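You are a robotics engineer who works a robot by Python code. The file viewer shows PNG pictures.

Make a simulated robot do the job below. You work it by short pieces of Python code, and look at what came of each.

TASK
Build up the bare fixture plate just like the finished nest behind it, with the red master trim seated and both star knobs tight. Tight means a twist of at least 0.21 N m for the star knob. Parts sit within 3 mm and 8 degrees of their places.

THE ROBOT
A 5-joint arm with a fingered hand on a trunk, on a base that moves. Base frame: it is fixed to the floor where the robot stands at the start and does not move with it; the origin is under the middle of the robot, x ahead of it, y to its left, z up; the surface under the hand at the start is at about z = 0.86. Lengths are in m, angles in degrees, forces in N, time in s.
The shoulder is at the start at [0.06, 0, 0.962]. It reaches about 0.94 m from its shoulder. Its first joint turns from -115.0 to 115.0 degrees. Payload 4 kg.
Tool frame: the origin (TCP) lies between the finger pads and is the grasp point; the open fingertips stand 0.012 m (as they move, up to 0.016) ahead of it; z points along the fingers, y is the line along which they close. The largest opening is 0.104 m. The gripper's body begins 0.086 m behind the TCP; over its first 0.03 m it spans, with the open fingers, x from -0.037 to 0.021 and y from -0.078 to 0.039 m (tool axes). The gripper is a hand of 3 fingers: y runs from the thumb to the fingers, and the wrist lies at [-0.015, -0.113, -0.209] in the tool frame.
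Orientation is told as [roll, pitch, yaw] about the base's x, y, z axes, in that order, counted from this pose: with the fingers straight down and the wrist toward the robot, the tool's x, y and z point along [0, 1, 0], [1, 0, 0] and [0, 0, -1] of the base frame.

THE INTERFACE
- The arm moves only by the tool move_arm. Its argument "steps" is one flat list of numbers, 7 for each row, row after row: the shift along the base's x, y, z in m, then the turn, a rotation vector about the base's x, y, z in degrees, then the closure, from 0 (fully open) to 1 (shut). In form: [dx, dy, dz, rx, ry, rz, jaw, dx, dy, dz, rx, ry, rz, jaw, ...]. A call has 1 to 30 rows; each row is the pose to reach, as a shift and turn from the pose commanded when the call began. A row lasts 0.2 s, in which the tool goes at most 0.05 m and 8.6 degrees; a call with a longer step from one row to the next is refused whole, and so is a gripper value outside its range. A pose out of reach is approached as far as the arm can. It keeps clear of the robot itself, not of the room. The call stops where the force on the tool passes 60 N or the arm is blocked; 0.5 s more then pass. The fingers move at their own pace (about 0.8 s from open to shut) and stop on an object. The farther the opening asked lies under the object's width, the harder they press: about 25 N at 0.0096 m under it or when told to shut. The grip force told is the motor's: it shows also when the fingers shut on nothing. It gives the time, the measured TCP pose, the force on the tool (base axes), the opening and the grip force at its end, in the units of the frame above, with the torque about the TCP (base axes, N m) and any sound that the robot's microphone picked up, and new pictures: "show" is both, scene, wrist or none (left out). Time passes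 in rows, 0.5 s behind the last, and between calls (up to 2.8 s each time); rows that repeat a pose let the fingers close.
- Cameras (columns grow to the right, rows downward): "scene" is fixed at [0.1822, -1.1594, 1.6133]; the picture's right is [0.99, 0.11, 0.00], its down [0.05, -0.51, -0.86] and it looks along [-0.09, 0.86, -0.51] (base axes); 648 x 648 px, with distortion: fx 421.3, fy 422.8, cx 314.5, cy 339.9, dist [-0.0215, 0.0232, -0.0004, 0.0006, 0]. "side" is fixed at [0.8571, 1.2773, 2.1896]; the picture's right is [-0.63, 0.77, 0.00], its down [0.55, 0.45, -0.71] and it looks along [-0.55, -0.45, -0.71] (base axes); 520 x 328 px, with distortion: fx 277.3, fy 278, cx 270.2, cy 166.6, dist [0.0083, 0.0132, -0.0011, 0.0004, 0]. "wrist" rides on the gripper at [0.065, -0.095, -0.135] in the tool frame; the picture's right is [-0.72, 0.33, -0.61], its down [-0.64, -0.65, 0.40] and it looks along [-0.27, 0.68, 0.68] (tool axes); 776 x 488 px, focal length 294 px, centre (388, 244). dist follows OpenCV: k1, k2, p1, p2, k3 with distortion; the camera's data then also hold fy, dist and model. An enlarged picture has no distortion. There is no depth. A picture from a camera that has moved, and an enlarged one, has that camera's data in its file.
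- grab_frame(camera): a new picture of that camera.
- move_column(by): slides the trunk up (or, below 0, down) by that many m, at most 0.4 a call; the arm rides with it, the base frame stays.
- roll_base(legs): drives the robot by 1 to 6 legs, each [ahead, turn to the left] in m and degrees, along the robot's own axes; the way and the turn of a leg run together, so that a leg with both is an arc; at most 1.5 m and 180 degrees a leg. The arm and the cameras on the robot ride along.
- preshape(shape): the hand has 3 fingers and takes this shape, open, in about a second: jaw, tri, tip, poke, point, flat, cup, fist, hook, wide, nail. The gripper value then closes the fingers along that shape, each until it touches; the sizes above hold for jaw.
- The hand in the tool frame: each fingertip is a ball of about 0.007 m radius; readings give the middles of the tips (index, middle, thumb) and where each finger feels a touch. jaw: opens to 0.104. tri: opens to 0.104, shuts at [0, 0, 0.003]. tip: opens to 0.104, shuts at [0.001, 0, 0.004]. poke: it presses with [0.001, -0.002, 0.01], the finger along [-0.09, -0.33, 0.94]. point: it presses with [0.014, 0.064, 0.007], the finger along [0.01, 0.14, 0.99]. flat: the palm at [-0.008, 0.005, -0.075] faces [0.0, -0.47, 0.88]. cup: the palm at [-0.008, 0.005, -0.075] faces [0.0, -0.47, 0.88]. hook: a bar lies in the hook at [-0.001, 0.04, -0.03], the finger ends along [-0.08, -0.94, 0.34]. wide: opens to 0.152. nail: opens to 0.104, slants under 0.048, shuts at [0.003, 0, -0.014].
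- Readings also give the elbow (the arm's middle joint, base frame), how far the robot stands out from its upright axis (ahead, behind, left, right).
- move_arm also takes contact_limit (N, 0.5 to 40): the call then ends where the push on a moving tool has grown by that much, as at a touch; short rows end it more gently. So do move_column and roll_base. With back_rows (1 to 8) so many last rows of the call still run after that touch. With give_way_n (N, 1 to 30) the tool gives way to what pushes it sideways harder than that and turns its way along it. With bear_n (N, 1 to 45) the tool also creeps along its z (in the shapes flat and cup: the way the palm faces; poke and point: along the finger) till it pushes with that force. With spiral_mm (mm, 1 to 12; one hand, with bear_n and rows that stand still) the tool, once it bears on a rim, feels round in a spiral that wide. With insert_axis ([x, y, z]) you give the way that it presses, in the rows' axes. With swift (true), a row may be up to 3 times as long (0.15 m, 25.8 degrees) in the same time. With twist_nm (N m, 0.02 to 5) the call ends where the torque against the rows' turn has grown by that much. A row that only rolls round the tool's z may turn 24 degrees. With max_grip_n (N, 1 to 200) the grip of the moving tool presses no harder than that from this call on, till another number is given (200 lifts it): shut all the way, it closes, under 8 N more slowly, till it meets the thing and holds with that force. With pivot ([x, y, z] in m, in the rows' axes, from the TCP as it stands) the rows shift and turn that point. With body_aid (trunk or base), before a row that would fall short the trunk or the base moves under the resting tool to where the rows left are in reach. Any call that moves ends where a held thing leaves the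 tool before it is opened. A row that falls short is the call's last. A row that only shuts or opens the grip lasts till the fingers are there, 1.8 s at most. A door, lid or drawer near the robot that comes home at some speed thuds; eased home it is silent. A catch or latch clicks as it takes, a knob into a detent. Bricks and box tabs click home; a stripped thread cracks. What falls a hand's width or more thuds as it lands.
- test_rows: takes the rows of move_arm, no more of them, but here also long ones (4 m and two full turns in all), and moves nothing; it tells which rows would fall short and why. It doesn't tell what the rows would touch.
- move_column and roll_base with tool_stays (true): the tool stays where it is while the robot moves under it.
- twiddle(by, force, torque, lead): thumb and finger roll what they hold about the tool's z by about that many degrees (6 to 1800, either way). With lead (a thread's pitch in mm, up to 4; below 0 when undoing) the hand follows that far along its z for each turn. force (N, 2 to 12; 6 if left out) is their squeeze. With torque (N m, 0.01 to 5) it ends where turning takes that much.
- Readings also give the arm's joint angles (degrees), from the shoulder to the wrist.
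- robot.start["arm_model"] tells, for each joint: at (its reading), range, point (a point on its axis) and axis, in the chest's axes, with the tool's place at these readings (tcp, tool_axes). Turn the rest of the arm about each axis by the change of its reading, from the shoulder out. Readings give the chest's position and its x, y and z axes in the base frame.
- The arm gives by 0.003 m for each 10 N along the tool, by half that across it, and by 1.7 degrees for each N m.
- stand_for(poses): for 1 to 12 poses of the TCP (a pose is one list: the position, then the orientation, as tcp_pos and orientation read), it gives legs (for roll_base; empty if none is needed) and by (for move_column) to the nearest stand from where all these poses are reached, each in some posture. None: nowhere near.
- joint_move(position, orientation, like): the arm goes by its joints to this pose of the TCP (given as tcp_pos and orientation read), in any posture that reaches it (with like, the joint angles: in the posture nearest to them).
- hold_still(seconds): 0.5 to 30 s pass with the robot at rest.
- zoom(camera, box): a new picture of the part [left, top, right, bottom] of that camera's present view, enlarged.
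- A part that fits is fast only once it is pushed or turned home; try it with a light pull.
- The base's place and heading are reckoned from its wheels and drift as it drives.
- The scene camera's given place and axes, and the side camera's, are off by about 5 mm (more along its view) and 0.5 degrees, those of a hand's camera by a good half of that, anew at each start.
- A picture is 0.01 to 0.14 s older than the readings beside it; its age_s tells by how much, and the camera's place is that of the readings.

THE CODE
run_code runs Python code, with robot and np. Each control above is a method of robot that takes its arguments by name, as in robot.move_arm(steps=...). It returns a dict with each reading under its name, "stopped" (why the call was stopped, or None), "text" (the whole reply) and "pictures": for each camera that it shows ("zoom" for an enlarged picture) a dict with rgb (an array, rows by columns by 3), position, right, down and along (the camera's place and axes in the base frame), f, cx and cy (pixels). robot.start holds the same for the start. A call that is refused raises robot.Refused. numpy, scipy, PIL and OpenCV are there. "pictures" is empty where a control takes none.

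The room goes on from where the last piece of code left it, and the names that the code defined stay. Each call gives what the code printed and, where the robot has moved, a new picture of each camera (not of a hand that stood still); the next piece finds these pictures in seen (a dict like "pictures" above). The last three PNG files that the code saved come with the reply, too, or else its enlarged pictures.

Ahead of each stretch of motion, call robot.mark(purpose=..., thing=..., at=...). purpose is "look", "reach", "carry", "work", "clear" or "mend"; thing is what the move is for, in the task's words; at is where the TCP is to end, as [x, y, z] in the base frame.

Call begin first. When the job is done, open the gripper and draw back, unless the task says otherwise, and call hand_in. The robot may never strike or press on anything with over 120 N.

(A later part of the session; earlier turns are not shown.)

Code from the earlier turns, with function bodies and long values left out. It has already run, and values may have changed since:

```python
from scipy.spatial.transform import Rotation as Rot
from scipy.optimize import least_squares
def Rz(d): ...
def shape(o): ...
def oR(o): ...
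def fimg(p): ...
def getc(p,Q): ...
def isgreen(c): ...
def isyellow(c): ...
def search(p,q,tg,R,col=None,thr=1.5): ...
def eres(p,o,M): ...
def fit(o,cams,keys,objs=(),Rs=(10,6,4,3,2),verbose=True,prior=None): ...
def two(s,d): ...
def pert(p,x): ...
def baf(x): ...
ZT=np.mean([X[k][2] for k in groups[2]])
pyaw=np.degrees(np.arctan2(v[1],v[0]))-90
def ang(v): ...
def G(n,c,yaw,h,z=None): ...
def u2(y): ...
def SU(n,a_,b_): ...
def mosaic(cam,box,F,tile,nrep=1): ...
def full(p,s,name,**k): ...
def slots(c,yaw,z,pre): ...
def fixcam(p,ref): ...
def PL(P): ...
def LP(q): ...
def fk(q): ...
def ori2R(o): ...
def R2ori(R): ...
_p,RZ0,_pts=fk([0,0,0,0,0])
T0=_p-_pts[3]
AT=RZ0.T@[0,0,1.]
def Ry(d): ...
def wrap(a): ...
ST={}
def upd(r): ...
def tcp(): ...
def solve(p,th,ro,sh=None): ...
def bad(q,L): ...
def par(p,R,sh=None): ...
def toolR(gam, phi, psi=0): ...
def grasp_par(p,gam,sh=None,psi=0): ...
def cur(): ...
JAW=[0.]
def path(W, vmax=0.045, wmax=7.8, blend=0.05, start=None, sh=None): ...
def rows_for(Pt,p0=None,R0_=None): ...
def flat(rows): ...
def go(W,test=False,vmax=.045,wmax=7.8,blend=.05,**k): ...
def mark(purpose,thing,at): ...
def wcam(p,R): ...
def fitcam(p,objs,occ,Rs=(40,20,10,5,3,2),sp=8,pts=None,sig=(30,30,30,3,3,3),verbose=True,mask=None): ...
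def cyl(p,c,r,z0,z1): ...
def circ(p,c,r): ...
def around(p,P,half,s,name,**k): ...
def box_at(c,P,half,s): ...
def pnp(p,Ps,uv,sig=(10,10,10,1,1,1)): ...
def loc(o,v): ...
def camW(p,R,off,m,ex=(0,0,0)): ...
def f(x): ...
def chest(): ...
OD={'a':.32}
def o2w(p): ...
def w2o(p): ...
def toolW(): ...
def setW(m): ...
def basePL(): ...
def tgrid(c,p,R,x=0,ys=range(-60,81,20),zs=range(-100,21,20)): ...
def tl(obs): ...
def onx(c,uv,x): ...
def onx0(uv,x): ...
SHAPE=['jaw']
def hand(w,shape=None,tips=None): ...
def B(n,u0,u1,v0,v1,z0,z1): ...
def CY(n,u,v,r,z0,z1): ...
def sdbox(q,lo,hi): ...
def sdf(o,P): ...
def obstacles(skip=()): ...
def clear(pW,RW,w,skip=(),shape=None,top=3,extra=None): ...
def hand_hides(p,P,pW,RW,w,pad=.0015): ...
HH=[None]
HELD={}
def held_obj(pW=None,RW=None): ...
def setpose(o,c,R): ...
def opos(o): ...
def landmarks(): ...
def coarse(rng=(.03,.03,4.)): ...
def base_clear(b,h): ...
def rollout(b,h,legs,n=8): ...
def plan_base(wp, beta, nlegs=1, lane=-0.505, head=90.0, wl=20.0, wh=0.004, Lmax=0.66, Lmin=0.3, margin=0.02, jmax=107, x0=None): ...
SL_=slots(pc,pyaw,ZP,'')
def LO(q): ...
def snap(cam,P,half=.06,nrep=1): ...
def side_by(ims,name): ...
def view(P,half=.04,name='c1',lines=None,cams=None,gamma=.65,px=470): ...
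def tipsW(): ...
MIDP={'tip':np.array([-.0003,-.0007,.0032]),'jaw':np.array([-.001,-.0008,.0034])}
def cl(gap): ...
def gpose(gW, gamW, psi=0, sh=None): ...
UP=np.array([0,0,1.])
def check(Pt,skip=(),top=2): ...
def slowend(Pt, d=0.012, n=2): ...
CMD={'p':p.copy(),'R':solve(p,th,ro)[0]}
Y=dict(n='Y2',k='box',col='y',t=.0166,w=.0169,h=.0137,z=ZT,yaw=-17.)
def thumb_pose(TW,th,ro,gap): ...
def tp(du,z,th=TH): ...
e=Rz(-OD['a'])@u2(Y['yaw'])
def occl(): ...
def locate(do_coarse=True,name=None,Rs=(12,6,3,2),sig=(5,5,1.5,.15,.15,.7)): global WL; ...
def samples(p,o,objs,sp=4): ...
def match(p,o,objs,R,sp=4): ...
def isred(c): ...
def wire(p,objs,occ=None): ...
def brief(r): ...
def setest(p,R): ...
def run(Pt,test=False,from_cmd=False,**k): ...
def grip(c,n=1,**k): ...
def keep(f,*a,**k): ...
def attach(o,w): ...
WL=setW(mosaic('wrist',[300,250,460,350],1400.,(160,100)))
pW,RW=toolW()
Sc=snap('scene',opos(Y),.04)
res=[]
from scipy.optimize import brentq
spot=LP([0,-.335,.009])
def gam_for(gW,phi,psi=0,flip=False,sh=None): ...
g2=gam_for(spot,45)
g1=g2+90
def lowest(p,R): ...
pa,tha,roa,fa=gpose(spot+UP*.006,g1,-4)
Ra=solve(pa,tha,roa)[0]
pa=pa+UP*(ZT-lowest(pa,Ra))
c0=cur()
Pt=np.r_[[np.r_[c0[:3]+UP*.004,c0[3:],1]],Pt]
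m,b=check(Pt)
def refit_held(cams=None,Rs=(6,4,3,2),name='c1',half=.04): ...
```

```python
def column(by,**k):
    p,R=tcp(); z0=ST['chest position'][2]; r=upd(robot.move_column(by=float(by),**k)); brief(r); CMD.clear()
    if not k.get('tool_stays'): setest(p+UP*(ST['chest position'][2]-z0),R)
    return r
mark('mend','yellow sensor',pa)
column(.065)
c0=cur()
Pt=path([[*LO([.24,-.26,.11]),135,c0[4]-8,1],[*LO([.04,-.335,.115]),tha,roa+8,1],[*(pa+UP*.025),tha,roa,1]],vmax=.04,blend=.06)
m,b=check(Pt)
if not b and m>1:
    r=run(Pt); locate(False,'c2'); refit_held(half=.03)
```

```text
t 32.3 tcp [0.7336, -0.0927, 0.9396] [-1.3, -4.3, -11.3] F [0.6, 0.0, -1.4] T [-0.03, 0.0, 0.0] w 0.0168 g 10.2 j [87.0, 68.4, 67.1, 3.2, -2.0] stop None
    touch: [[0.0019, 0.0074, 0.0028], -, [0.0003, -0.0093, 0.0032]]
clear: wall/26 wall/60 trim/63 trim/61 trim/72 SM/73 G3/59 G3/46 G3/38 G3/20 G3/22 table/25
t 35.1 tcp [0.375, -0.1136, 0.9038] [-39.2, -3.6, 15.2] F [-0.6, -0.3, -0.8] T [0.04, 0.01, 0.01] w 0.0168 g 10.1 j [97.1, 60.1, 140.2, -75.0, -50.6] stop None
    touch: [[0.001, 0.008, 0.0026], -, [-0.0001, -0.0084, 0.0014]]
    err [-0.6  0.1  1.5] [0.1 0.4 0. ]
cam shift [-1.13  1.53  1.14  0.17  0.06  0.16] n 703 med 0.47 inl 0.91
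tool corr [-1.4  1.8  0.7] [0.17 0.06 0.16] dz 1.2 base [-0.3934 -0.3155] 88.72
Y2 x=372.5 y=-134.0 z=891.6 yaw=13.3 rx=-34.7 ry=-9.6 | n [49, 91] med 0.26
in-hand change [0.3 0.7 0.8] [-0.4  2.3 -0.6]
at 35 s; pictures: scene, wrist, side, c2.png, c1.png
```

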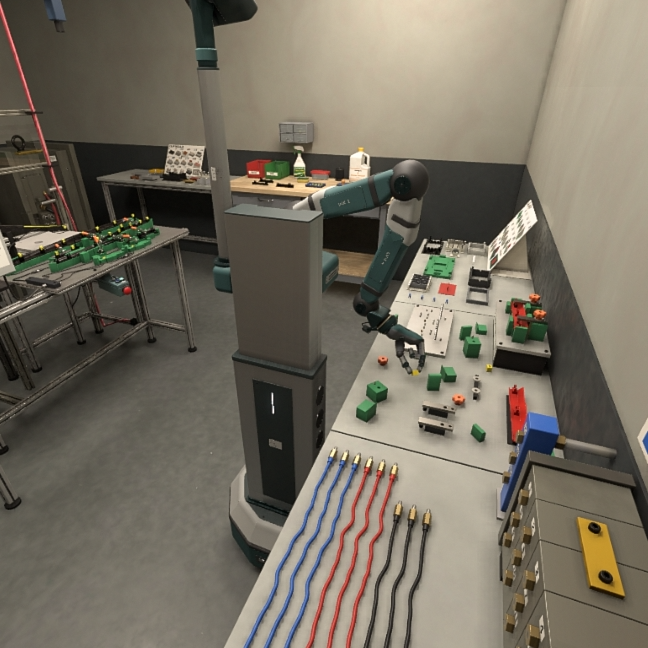

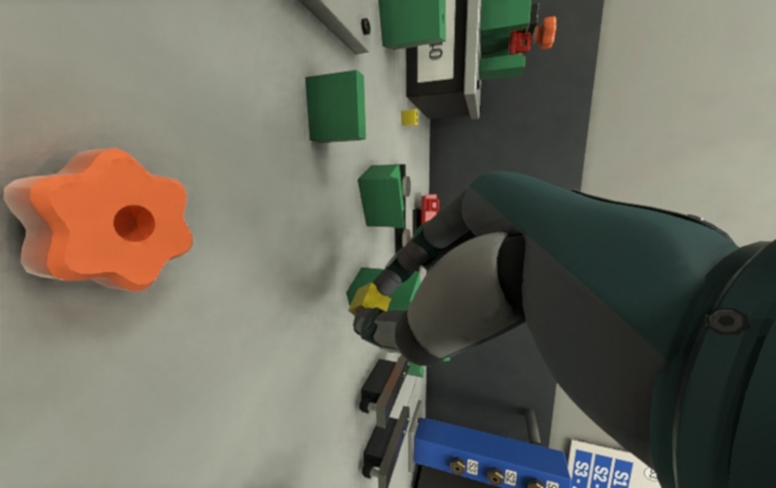

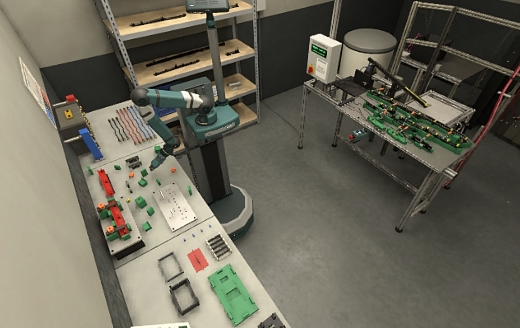

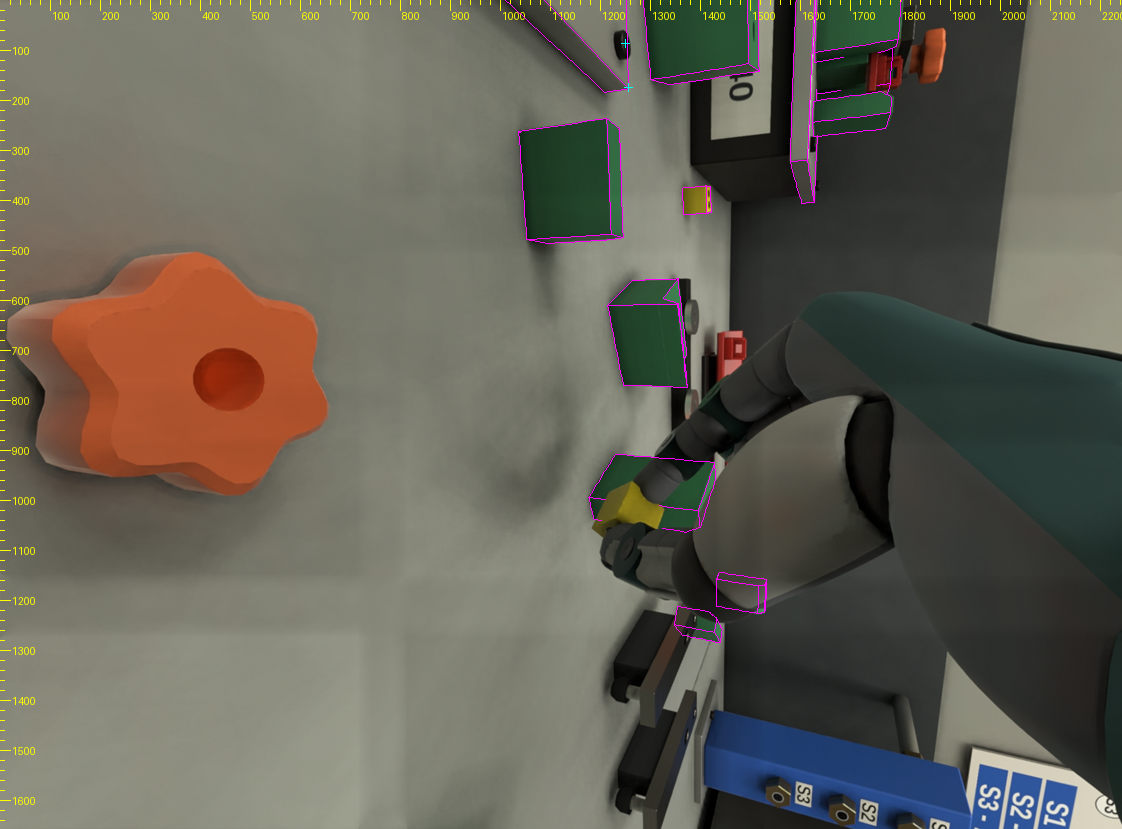

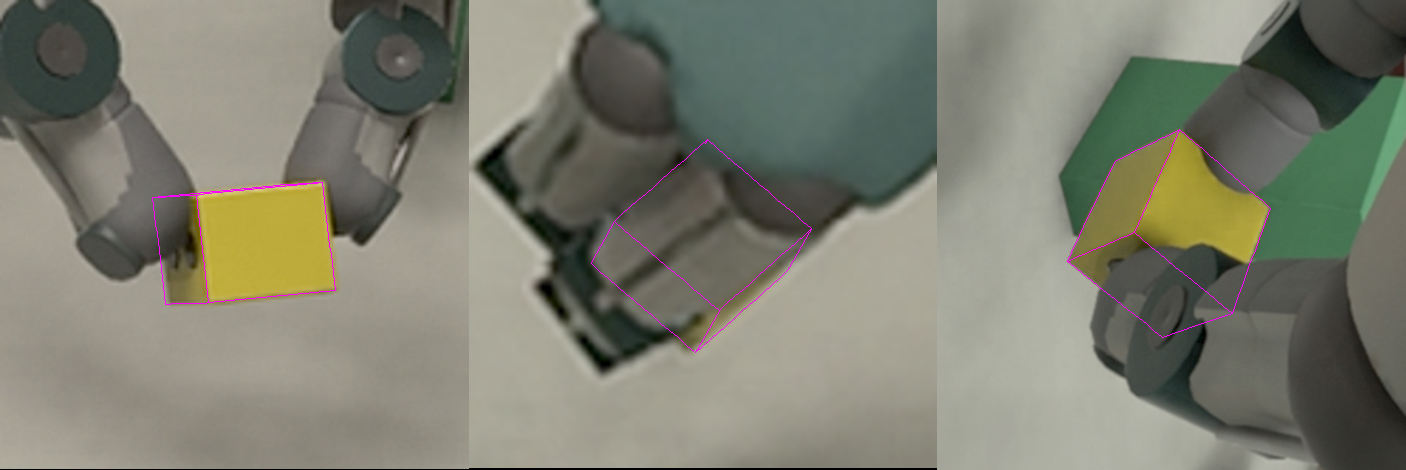

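```python
c0=cur(); dz=lowest(*tcp())-ZT-.0002; print(dz)
Pt=np.array([[*(c0[:3]-UP*dz*s),c0[3],c0[4],1] for s in(.3,.6,.85,1)]); m,b=check(Pt); print(clear(o2w(Pt[-1,:3]),toolW()[1],.032,skip=('Y2',),top=4))
r=run(Pt,contact_limit=2)
held_obj(); Yt=dict(Y); HELD.clear()
keep(grip,cl(.030))
Sc=snap('scene',opos(Yt),.04); view(opos(Yt)+UP*.005,.035,'c1',cams=[Sc,setW(mosaic('wrist',[300,250,460,350],1400.,(160,100)))])
```

```text
0.025487299509660978
clear: table/18 table/10 table/4 table/0
[(6.5, 'table', 41), (27.4, 'G3', 0), (39.6, 'G2', 15), (43.3, 'K1', 72)]
t 36.7 tcp [0.3777, -0.114, 0.8789] [-39.1, -3.9, 15.3] F [0.0, 0.4, -0.2] T [0.02, 0.01, 0.03] w 0.0168 g 9.8 j [97.1, 64.9, 136.7, -76.2, -50.5] stop None
    touch: [[0.0008, 0.0084, 0.0032], -, [0.0002, -0.0095, 0.0022]]
    err [2.3 0.4 1.7] [ 0.2 -0.   0.1]
t 38.0 tcp [0.3777, -0.1141, 0.8787] [-39.1, -3.9, 15.3] F [-0.2, -0.4, 0.6] T [0.0, 0.02, -0.02] w 0.0293 g 0.1 j [97.1, 64.9, 136.7, -76.2, -50.5] stop None
    mean force: [-0.01, -0.03, -0.03]
    tips [[-0.0002, 0.0218, 0.0031], [-0.0095, -0.0031, -0.0498], [-0.0004, -0.0235, 0.0029]]
at 38 s; pictures: scene, wrist, side, c1.png
```

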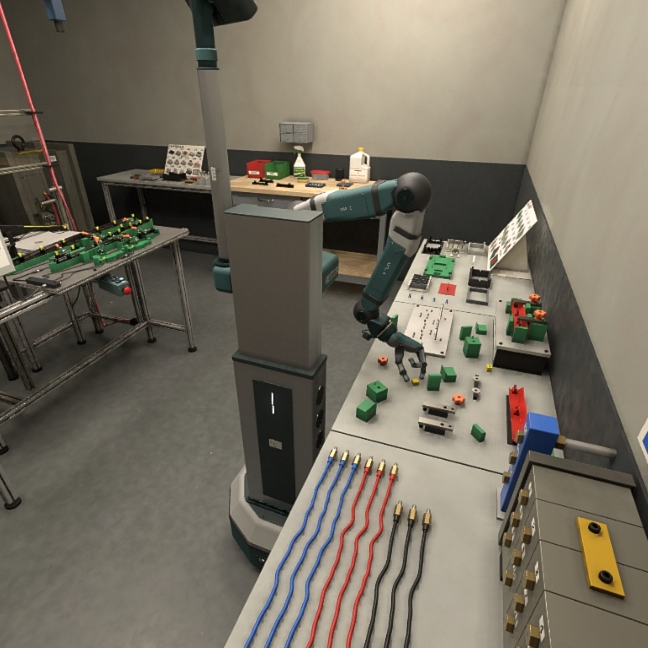

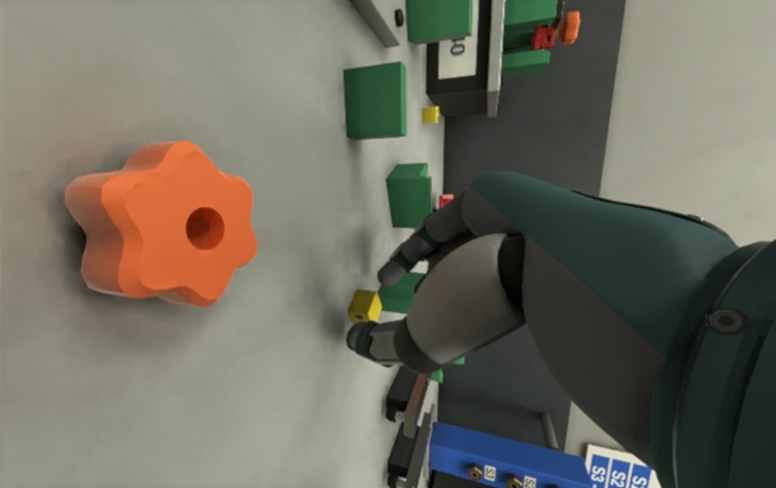

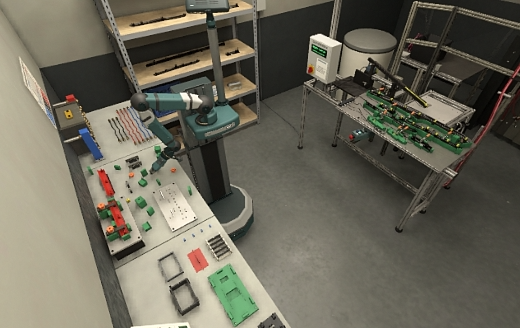

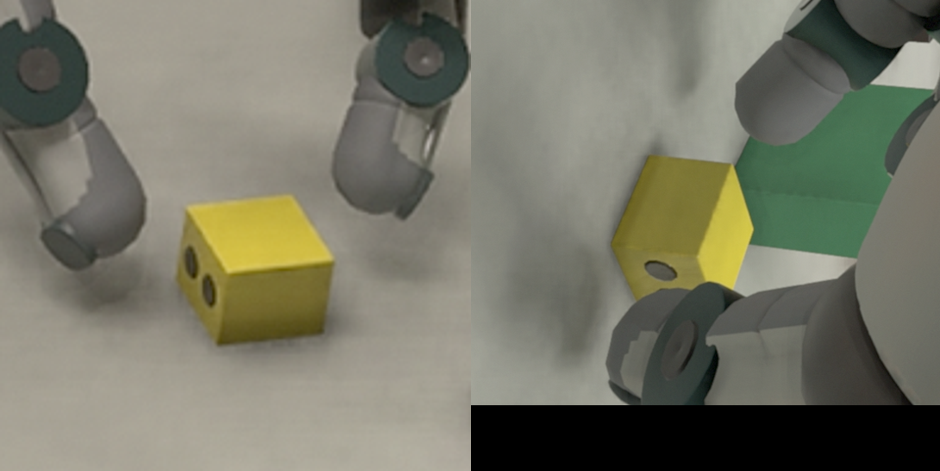

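```python
Y.update(rx=0,ry=0,z=ZT,yaw=14.); q=opos(Yt)+u2(104)*(-.002); Y.update(x=q[0],y=q[1]); pW,RW=toolW(); HH[0]=(pW,RW,.031)
fit(Y,[Sc],['x','y','yaw'],[],Rs=(14,8,6,4,3,2)); view(opos(Y)+UP*.005,.03,'c2',lambda c:wire(c,[Y]),cams=[Sc])
gp=loc(Y,[-.003,0,.010]); pb,thb,rob,fb=gpose(gp,Y['yaw']-90,0); print(fb,thb,rob); cb=cl(.032)
c0=cur()
Pt=path([[*(c0[:3]+UP*.028),c0[3],c0[4],cb],[*((c0[:3]+pb)/2+UP*.04),136,(c0[4]+rob)/2,cb],[*(pb+UP*.028),thb,rob,cb],[*(pb+UP*.02),thb,rob,cb]],vmax=.02,blend=.02); m,b=check(Pt); print(clear(o2w(pb),Rz(OD['a'])@solve(pb,thb,rob)[0],.032,top=4))
```

```text
Y2 x=375.8 y=-136.6 yaw=15.6 | n [65] med 0.11
42.01588899684555 126.39793169651153 56.25860981170159
clear: Y2/10 Y2/26 G3/24 G3/21 G3/19 G3/17 G3/15 G3/13 G3/12 G3/12 G3/12 G3/13 G3/14 G3/16 G3/18 G3/20 Y2/19 Y2/15
[(3.0, 'table', 41), (7.1, 'Y2', 0), (20.6, 'G3', 0), (39.4, 'CL', 40)]
at 38 s; pictures: c2.png
```

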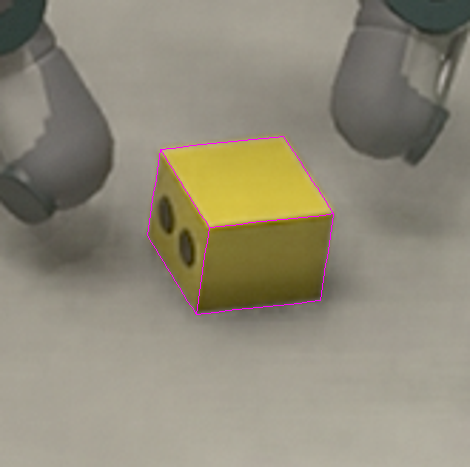

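```python
mark('mend','yellow sensor',pb)
r=run(Pt); locate(False,Rs=(16,8,4,2))
def descend(gW,gam,psi,gap,skip=(),lim=3,minclear=.5):
    p,th,ro,phi=gpose(gW,gam,psi); c0=cur(); h=c0[2]-p[2]; n=max(int(h/.006),2)
    zs=np.linspace(h,0,n+1)[1:]; Pt=np.array([[*(p+UP*z),th,ro,cl(gap)] for z in zs]); Pt[0,:2]=(Pt[0,:2]*.7+c0[:2]*.3); m,b=check(Pt,skip)
    assert m>minclear and not b
    return run(Pt,contact_limit=lim)
r=descend(gp,Y['yaw']-90,0,.032); assert not r['stopped']
locate(False); t=((tipsW()-opos(Y))@oR(Y)*1e3); print('tips in part frame',t.round(1))
view(opos(Y)+UP*.01,.03,'c1',lambda c:[circ(c,t,.007) for t in tipsW()]+wire(c,[Y]))
```

```text
t 42.0 tcp [0.3767, -0.1264, 0.8948] [42.1, 0.1, -74.3] F [-0.2, 1.1, -0.1] T [0.0, 0.03, 0.05] w 0.0325 g 0.1 j [106.6, 66.2, 137.4, -77.1, 56.4] stop None
    err [-0.1  1.   2.7] [ 0.1 -0.1 -0.1]
cam shift [ 1.04  0.44  0.66 -0.28 -0.21 -0.39] n 656 med 0.36 inl 0.94
tool corr [ 1.2 -0.4  1.3] [-0.28 -0.21 -0.39] dz 2.5 base [-0.3922 -0.3132] 88.34
clear: Y2/11 Y2/8 table/3
t 43.4 tcp [0.3767, -0.1281, 0.8718] [41.2, 0.3, -73.9] F [-0.8, -0.3, 0.2] T [-0.01, 0.0, 0.02] w 0.0325 g 0.1 j [106.7, 69.7, 134.5, -77.1, 55.7] stop None
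    err [ 1.5 -1.1  0.9] [ 0.2  0.2 -0. ]
cam shift [ 0.44  0.36 -0.9  -0.36  0.01  0.01] n 719 med 0.40 inl 0.94
tool corr [ 0.6 -0.4 -0.4] [-0.36  0.01  0.01] dz 2.1 base [-0.3917 -0.3136] 88.34
tips in part frame [[ -1.3 -24.8   9.4]
 [-42.6   2.4  41.7]
 [ -3.   22.4  10.2]]
at 43 s; pictures: scene, wrist, side, c1.png
```

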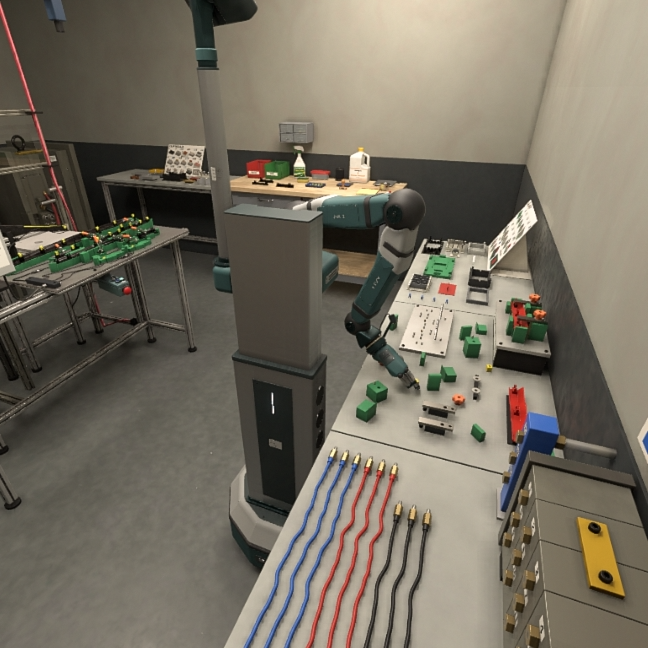

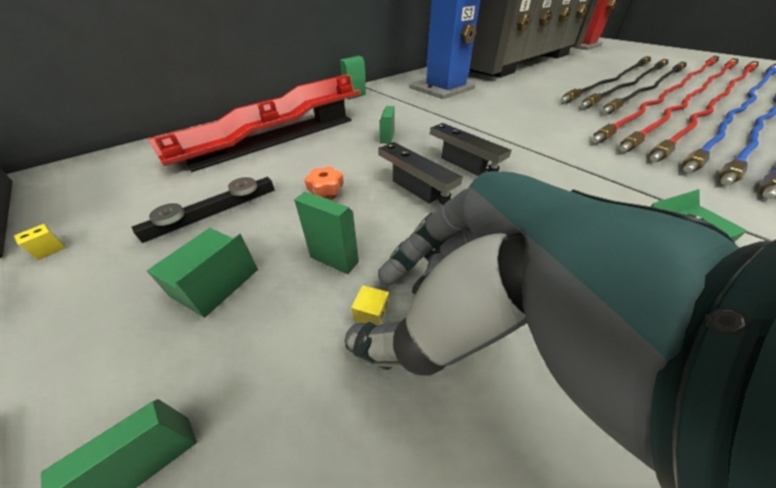

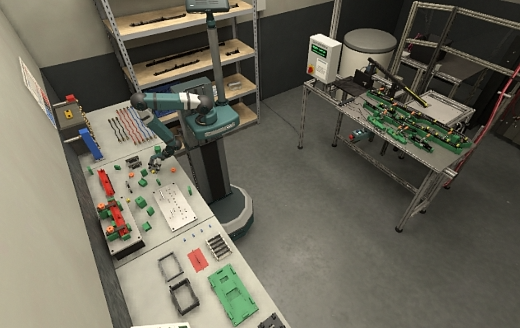

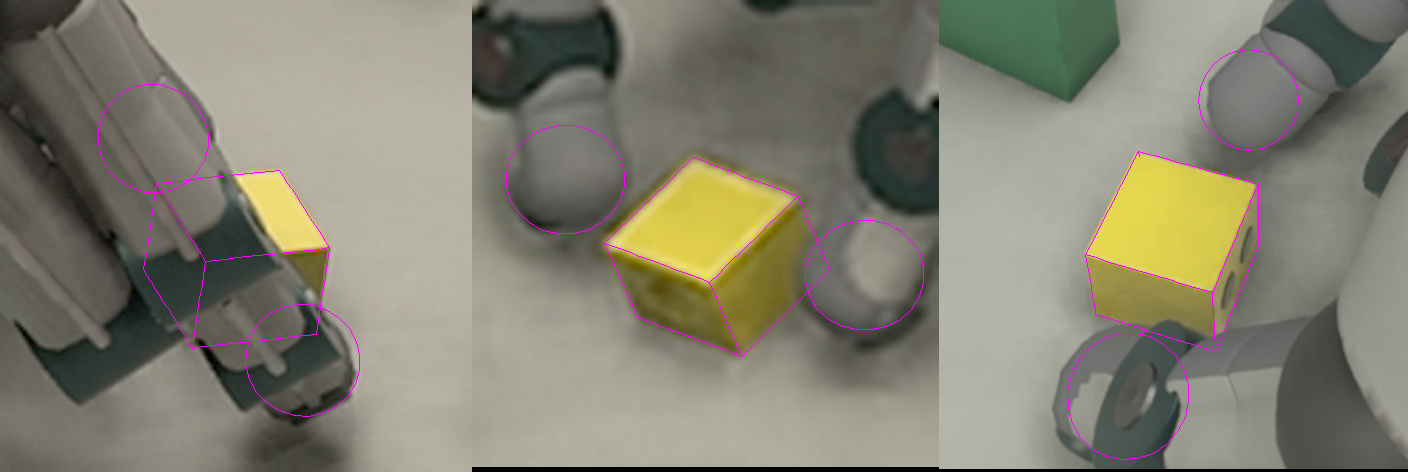

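```python
def pinch(o,force,shift=(0,0,0),w=None):
    c0=cur(); p=c0[:3]+np.array(shift); g=cl(w+.004) if w else JAW[0]
    r=run(np.array([[*p,c0[3],c0[4],g],[*p,c0[3],c0[4],1],[*p,c0[3],c0[4],1],[*p,c0[3],c0[4],1]]),max_grip_n=force); print('    tips',r['fingertips'])
    attach(o,r['gripper_width']); return r
r=pinch(Y,12,Rz(-OD['a'])@oR(Y)@[-.0008,.001,0],.017)
# switch to the upright frame: z toward the lenses
Rl=oR(Y)@Ry(-90); c=loc(Y,[.0083,0,.00685]); Y.update(t=.0137,w=.0169,h=.0166); setpose(Y,c,Rl); attach(Y,r['gripper_width'])
locate(False); refit_held(half=.03)
def place_tool(slot,dyaw=0):
    Ro=Rz(slot['yaw']+dyaw); RW=Ro@HELD['R'].T; pW=opos(slot)-RW@HELD['p']; return pW,RW
def stand_of(pW,RW,flip=False):
    a=RW@AT; be=wrap(ang(a)-pyaw+(180 if flip else 0)); wp=PL(pW+RW@T0@np.zeros((3,3))*0) if False else PL(pW-RW@(RZ0.T@T0)); return wp,be,np.degrees(np.arcsin(-a[2]))
for dy in(0,180):
    pW,RW=place_tool(SL_['yP'],dy); wp,be,el=stand_of(pW,RW); print(dy,wp,be,el,clear(pW,RW,.025,skip=('Y2',),top=4))
```

```text
t 45.1 tcp [0.374, -0.1269, 0.8711] [41.3, 0.2, -73.9] F [-0.1, 0.5, 0.5] T [0.01, 0.01, -0.01] w 0.014 g 5.3 j [106.7, 70.1, 134.5, -77.5, 55.8] stop None
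    mean force: [-0.01, 0.16, 2.1]
    touch: [[-0.0001, 0.0105, 0.0041], -, [0.0013, -0.0084, 0.0037]]
    err [-0.7 -0.7 -0.1] [ 0.1 -0.  -0. ]
    tips [[0.0007, 0.0139, 0.0044], [-0.0091, -0.0031, -0.0514], [0.0006, -0.0134, 0.0022]]
cam shift [-0.04  1.51 -1.61 -0.36 -0.17 -0.02] n 649 med 0.35 inl 0.95
tool corr [ 0.2  0.7 -0.9] [-0.36 -0.17 -0.02] dz 1.2 base [-0.3915 -0.3128] 88.32
Y2 x=384.6 y=-134.5 z=867.5 yaw=15.8 rx=27.3 ry=-88.3 | n [12, 21, 55] med 0.17
in-hand change [ 0.7  0.8 -0.5] [ 2.1  2.4 -0.3]
0 [0.137  0.1612 0.1645] -134.01361898257414 28.936057583804782 [(-13.2, 'studP', 55), (-1.7, 'pin_sP0', 41), (0.4, 'pin_sM1', 1), (4.0, 'plate', 41)]
180 [-0.1754 -0.0814  0.1645] 45.986381017425856 28.936057583804782 [(0.3, 'pin_sM1', 41), (2.9, 'pin_sP0', 0), (4.0, 'plate', 41), (5.2, 'pin_fP0', 4)]
at 45 s; pictures: scene, wrist, side, c1.png
```

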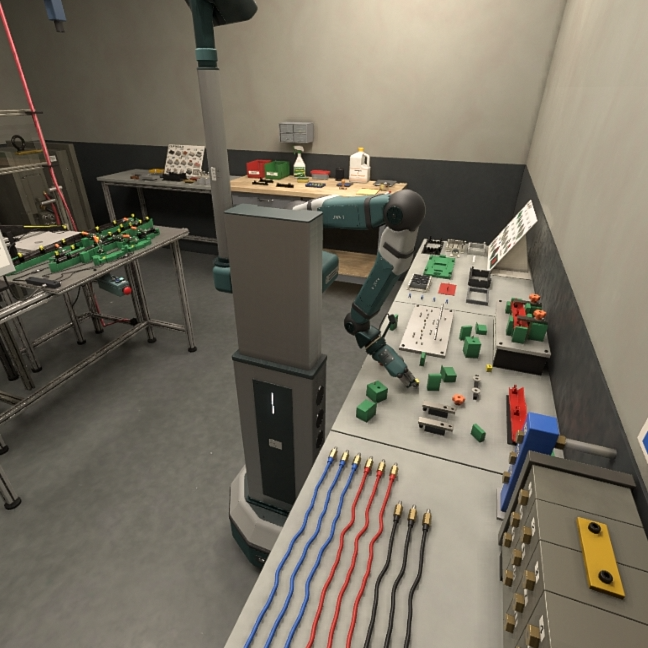

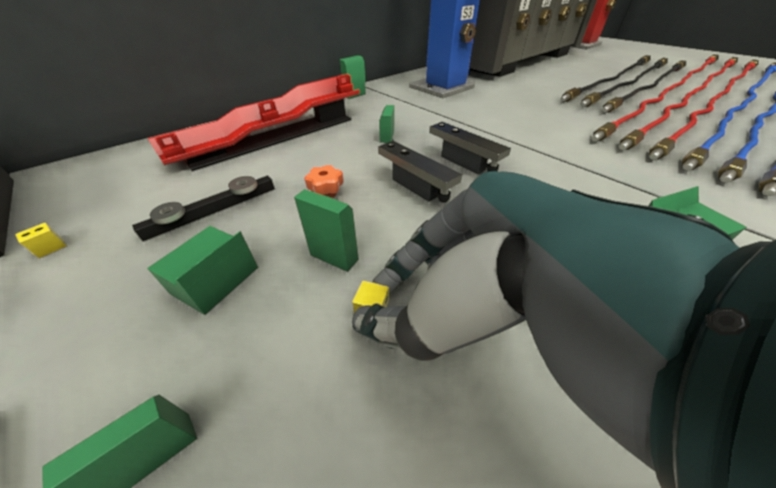

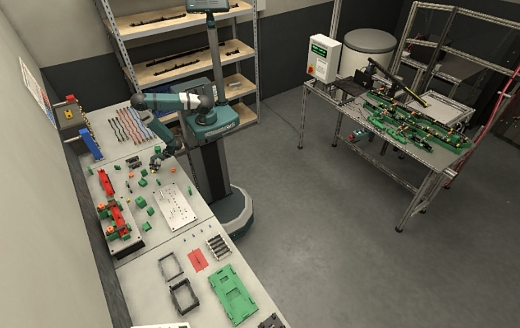

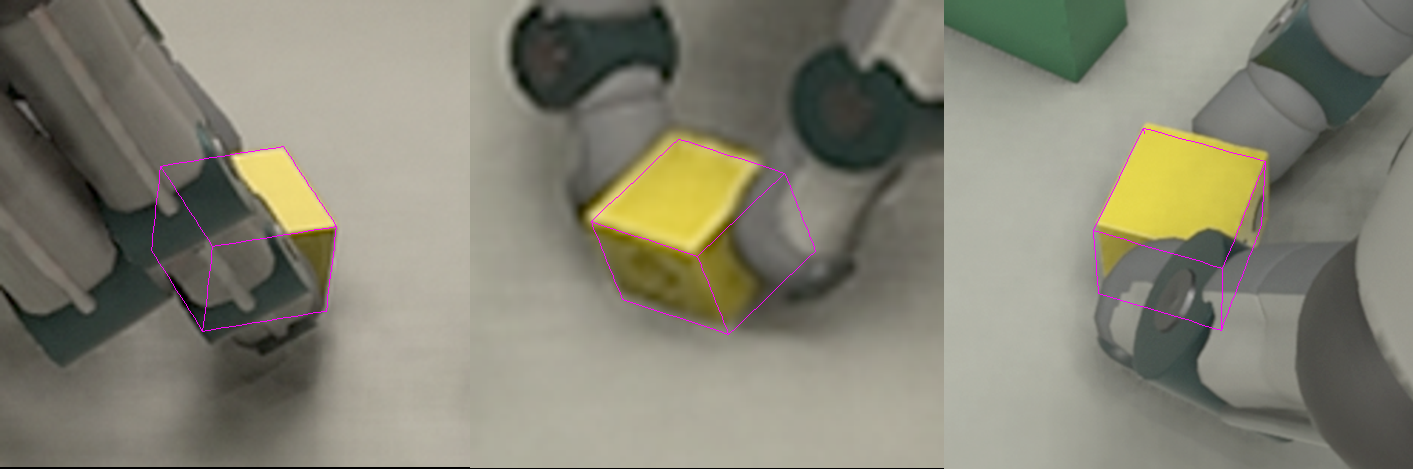

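```python
def stand_of(pW,RW,flip=False):
    a=RW@AT; return PL(pW-RW@(RZ0.T@T0)),wrap(ang(a)-pyaw+(180 if flip else 0))
pWp,RWp=place_tool(SL_['yP'],180); wp,be=stand_of(pWp,RWp)
L1_=plan_base(wp,be,1,wl=2,wh=.0005); L2_=plan_base(wp,be,2,x0=[[-.12,-35],[-.12,35]]); L3_=plan_base(wp,be,3,x0=[[0,-30],[-.2,0],[0,30]])
```

```text
no base plan
legs [[0.0614, -56.91], [-0.2523, 49.41]] end [-0.498 -0.465] 80.8 wrist r 0.451 clear 0.009 cost 0.77
legs [[0.0273, -29.61], [-0.1883, -5.09], [-0.0322, 33.11]] end [-0.499 -0.473] 86.7 wrist r 0.461 clear 0.009 cost 0.56
at 45 s; pictures: none, as the robot has not moved
```

```python
def drive(legs,**k):
    p,R=tcp(); c0=np.array(ST['chest position']); h0=chest()[1]
    r=upd(robot.roll_base(legs=legs,**k)); brief(r); CMD.clear(); c1=np.array(ST['chest position']); dh=chest()[1]-h0
    pe=c1+Rz(dh)@(p-c0)
    if np.linalg.norm(pe-tcp()[0])<.005: setest(pe,Rz(dh)@R)
    u,h=basePL(); print('    base by wheels',u.round(3),round(h,1)); return r
def drive_check(legs):
    b0,h0=basePL(); pW,RW=toolW(); out=[]; B0=LP([*b0,0])
    for b,h in rollout(b0,h0,legs,6):
        Ro=Rz(h-h0); q=Ro@(pW-B0)+LP([*b,0]); ex=None
        if HELD: V,F=shape(HELD['o']); ex=q+(HELD['p']+V@HELD['R'].T)@(Ro@RW).T
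        out.append((clear(q,Ro@RW,ST['gripper_width'],(HELD['o']['n'],) if HELD else (),top=1,extra=ex)[0][:2],round(base_clear(b,h)*1e3)))
    hm=min(o[0] for o in out); print('drive: hand',hm,'base',[o[1] for o in out]); return hm[0]
c0=cur(); mark('mend','yellow sensor',w2o(pWp))
Pt=path([[*(c0[:3]+UP*.025),c0[3],c0[4],1],[*LO([.03,-.30,.12]),141,10,1]],vmax=.03,blend=.02); m,b=check(Pt); assert not b
r=run(Pt)
legs=[[.035,-31],[-.195,-3],[-.035,32]]; print(rollout(*basePL(),legs)[-1])
legs=plan_base(wp,be,3,x0=legs,margin=.025); assert drive_check(legs)>25
```

```text
clear: table/14 G3/19 G3/15 G3/18 G3/26 G3/36 G3/47 G3/58 G3/66 G3/69
t 47.6 tcp [0.4119, -0.0903, 0.9805] [6.2, -1.4, -31.4] F [-0.1, -0.4, 0.0] T [0.04, 0.04, 0.0] w 0.0145 g 5.5 j [97.5, 35.1, 139.1, -33.1, 9.9] stop None
    touch: [[-0.0004, 0.0099, 0.0037], -, [0.0002, -0.0074, 0.003]]
    err [-0.6  0.7  0.9] [0.  0.2 0.1]
(array([-0.5024, -0.4736]), np.float64(86.32433786072048))
legs [[0.0274, -29.64], [-0.1884, -5.08], [-0.0323, 33.14]] end [-0.499 -0.473] 86.7 wrist r 0.461 clear 0.009 cost 0.56
drive: hand (51.7, 'G3') base [15, 17, 17, 15, 10, 9, 10, 11, 11, 11, 10, 9, 18, 25, 29, 31, 29, 25]
at 48 s; pictures: scene, wrist, side
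```

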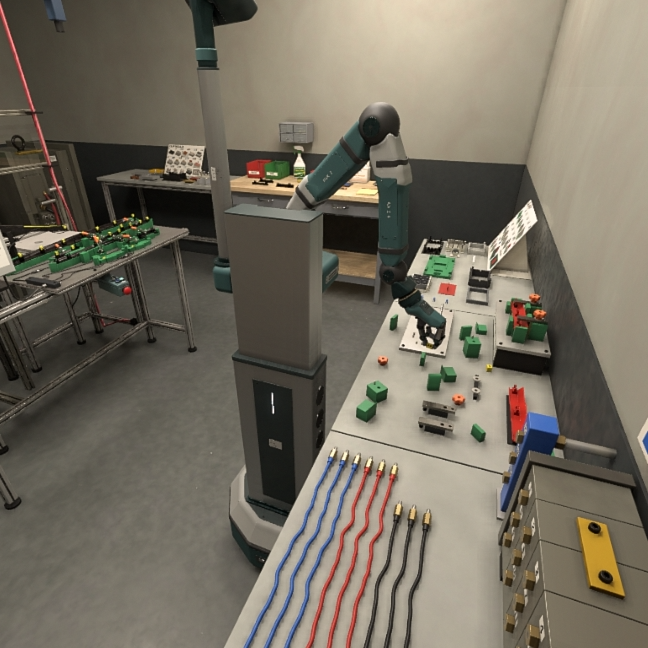

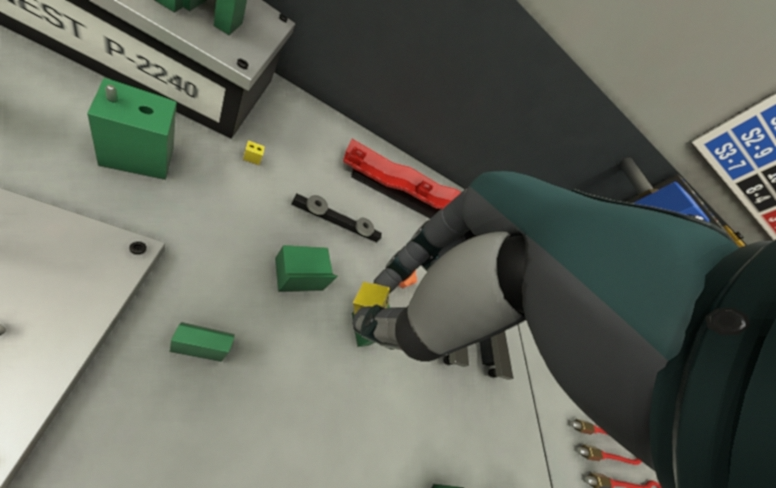

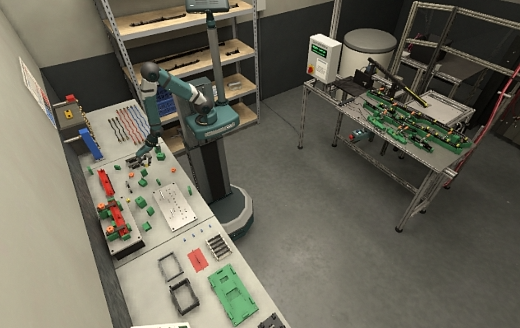

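```python
src=open('lib4.py').read(); s=src[src.index('def plan_base'):]
s=s.replace("[base_clear(*t)-m0 for t in tr[:-1]]","[base_clear(*t)-min(margin,m0+.003*(i+1)) for i,t in enumerate(tr[:-1])]"); exec(s); open('lib6.py','w').write(s)
legs=plan_base(wp,be,3,x0=[[.04,-40],[-.16,0],[-.07,38]],margin=.024); assert drive_check(legs)>25
r=drive(legs); locate(True,'c2')
```

```text
legs [[0.0819, -25.79], [-0.1625, -11.26], [-0.1116, 34.55]] end [-0.5   -0.472] 85.8 wrist r 0.461 clear 0.019 cost 0.58
drive: hand (51.2, 'G3') base [21, 30, 38, 44, 50, 54, 34, 23, 26, 27, 28, 27, 31, 34, 34, 34, 31, 27]
t 52.1 tcp [0.2647, -0.233, 0.98] [6.3, -1.3, -34.0] F [-0.6, -0.6, -0.1] T [0.0, 0.01, 0.02] w 0.0143 g 5.5 j [97.5, 35.3, 138.9, -33.0, 10.0] stop None
    touch: [[0.0002, 0.0102, 0.0037], -, [0.0006, -0.0072, 0.0031]]
    base by wheels [-0.5   -0.467] 85.6
coarse [-2.4 -1.6] 0.15 score 0.94
cam shift [ 0.47 -0.4  -2.25 -0.01 -0.24  0.19] n 634 med 0.33 inl 0.97
tool corr [ 1.4  0.1 -2. ] [-0.01 -0.24  0.19] dz -0.9 base [-0.5009 -0.4703] 85.94
at 52 s; pictures: scene, wrist, side, c2.png
```

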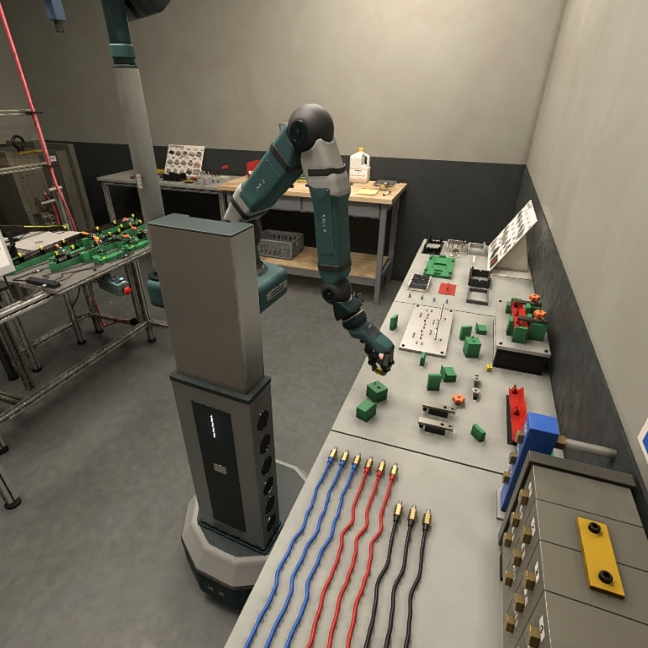

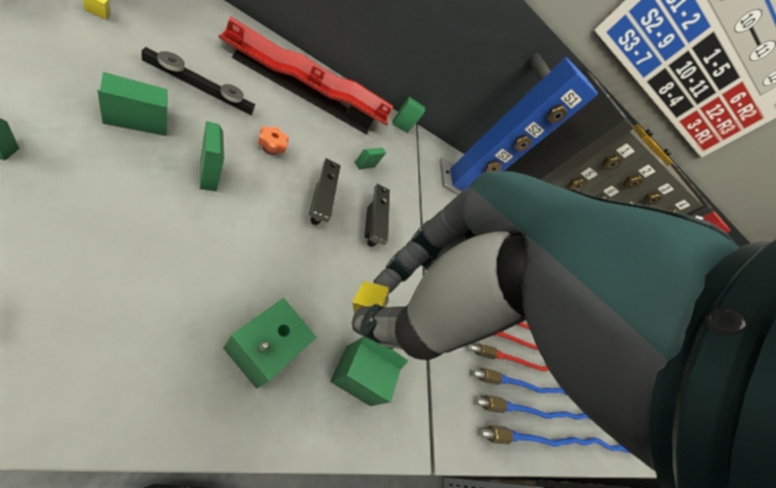

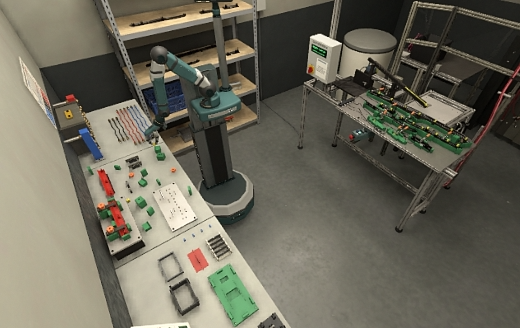

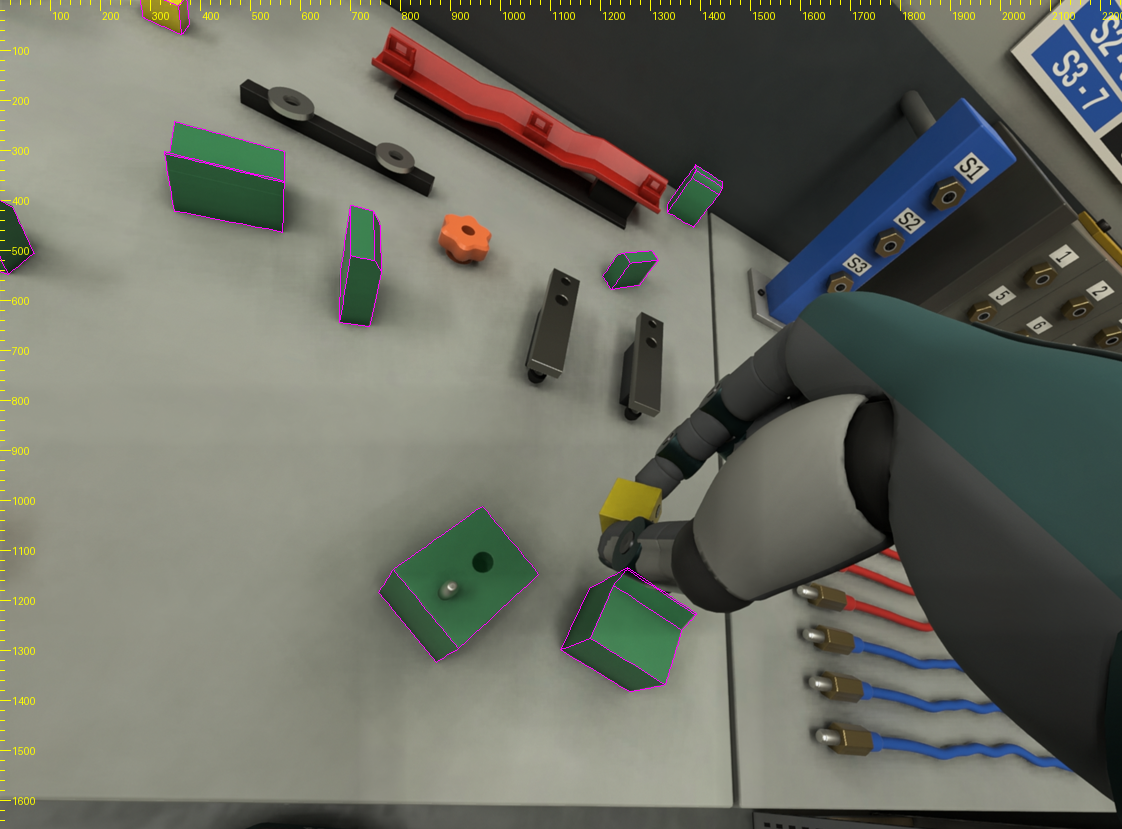

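```python
def place_par(slot,dy0=0,dz=0.,keepyaw=0.):
    def pose(d):
        pW,RW=place_tool(slot,dy0+d); return w2o(pW)+UP*dz,Rz(-OD['a'])@RW
    d=brentq(lambda d:par(*pose(d))[2],-25,25); p,R=pose(d*(1-keepyaw)); th,ro,res=par(p,R); R2=solve(p,th,ro)[0]
    p=p+R@HELD['p']-R2@HELD['p']
    return p,th,ro,d
def objfit(o,cams,occ,Rs=(6,4,3,2),prior=(.05,.05)):
    for R in Rs:
        Ms=[(p,match(p,o,occ,R)) for p in cams]; Ms=[(p,M) for p,M in Ms if M is not None]
        c0=loc(o,[0,0,o['h']/2]); R0_=oR(o)
        def mk(x):
            o2=dict(o); Rn=Rot.from_rotvec(np.radians(x[3:])).as_matrix()@R0_; setpose(o2,c0+x[:3]*1e-3-Rn@[0,0,o['h']/2],Rn); return o2
        def f(x): o2=mk(x); return np.concatenate([eres(p,o2,M) for p,M in Ms]+[x[:3]*prior[0],x[3:]*prior[1]])
        r=least_squares(f,np.zeros(6),loss='cauchy',f_scale=max(R/4,.5)); o.update(mk(r.x))
    print(o['n'],'n',[len(M[0]) for p,M in Ms],'med',[round(float(np.median(abs(eres(p,o,M)))),2) for p,M in Ms])
def refit_held(cams=None,Rs=(6,4,3,2),name='c1',half=.04):
    o=held_obj(); c=loc(o,[0,0,o['h']/2]); cams=cams or [snap('scene',c,half),snap('side',c,half),WL]
    objfit(o,cams,[x for x in occl() if x is not o],Rs=Rs); old=dict(HELD); attach(o,HELD['w'])
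    print('in-hand change',((HELD['p']-old['p'])*1e3).round(1),np.degrees(Rot.from_matrix(HELD['R']@old['R'].T).as_rotvec()).round(1))
    if name: view(c,half,name,lambda c:wire(c,[o]),cams=cams)
    return cams
cams=refit_held(half=.022,Rs=(8,5,3,2))
p,th,ro,d=place_par(SL_['yP'],180,.03); print(d,th,ro)
Pt=path([[*LO([-.08,-.15,.135]),133,-35,1],[*(p+UP*.055),th,ro,1],[*p,th,ro,1]],vmax=.045,blend=.06); m,b=check(Pt)
```

```text
Y2 n [49, 21, 86] med [0.26, 0.24, 0.23]
in-hand change [-0.4  1.  -0.3] [-0.9 -2.2  1.2]
-0.6871744245816341 121.51040204609012 -62.266818453297205
clear: CL/65 CL/66 CL/68 CL/76 CL/92 K1/95 K1/89 K1/89 K1/93 K1/103 plate/105 pin_eN0/104 studN/90 studN/78 studN/75 pin_sM0/81 studP/54 pin_brP/35 pin_brP/23
at 52 s; pictures: c1.png
```

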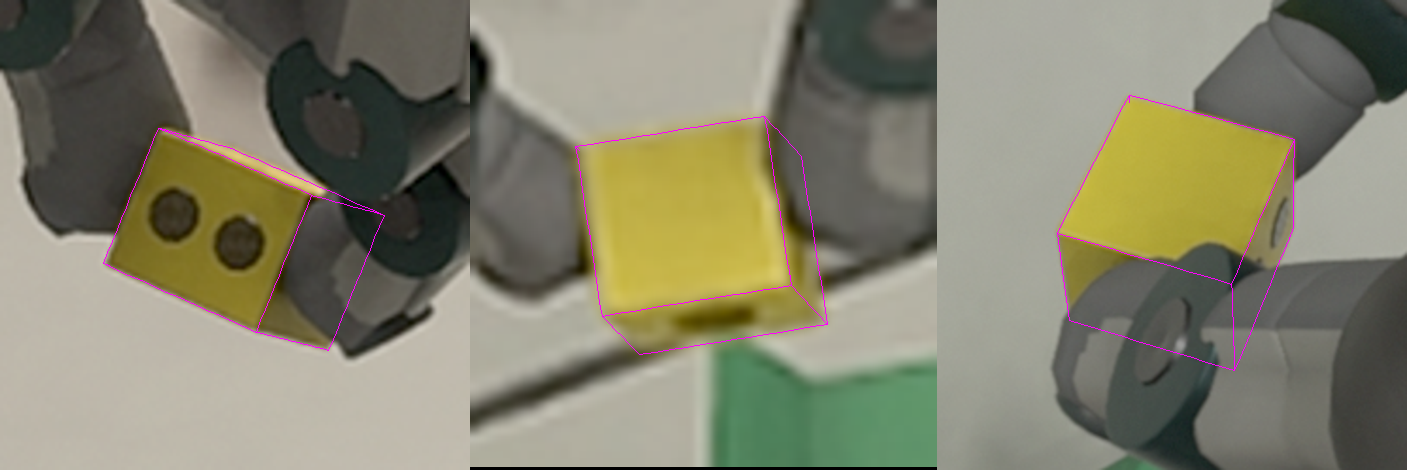

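```python
p,th,ro,d=place_par(SL_['yP'],180,.02)
Pt=slowend(path([[*LO([-.08,-.15,.125]),133,-35,1],[*(p+UP*.05),th,ro,1],[*p,th,ro,1]],vmax=.045,blend=.06)); m,b=check(Pt); assert m>8 and not b
mark('carry','yellow sensor',p-UP*.02); r=run(Pt); locate(False,'c2',Rs=(16,8,4,2)); cams=refit_held(half=.03,Rs=(8,5,3,2))
def offs(o,slot,dy0=0):
    d=(opos(o)-opos(slot))@Rz(pyaw)*1e3; z=oR(o)[:,2]@Rz(pyaw); print('off slot mm',d.round(1),'yaw',round(wrap(o['yaw']-slot['yaw']-dy0),1),'lean u,v',np.degrees(z[:2]).round(1)); return d
offs(Y,SL_['yP'],180)
```

```text
clear: CL/64 CL/65 CL/66 CL/76 CL/94 K1/88 K1/83 K1/83 K1/90 plate/98 plate/94 pin_fN0/89 studN/77 studN/72 pin_sM0/68 studP/55 pin_brP/26 pin_brP/18 pin_brP/14
t 56.9 tcp [0.449, 0.2509, 0.9069] [-49.0, 0.0, 76.0] F [0.1, 0.2, 0.1] T [-0.01, 0.02, 0.03] w 0.0145 g 5.4 j [40.3, 65.7, 96.7, -40.9, -62.3] stop None
    touch: [[-0.0005, 0.0091, 0.0029], -, [0.0012, -0.0083, 0.0036]]
    err [2.  1.1 0.8] [-0.1  0.  -0.1]
cam shift [ 1.92 -3.61  1.27  0.17  0.16  0.13] n 650 med 0.69 inl 0.81
tool corr [ 2.4 -2.6  1. ] [0.17 0.16 0.13] dz 0.1 base [-0.4974 -0.4742] 86.06
Y2 n [28, 22, 95] med [0.36, 0.35, 0.19]
in-hand change [ 0.1  0.1 -0. ] [ 1.  -1.1  2. ]
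off slot mm [ 2.9 -2.2 21.1] yaw -2.7 lean u,v [-1.1 -0.7]
at 57 s; pictures: scene, wrist, side, c2.png, c1.png
```

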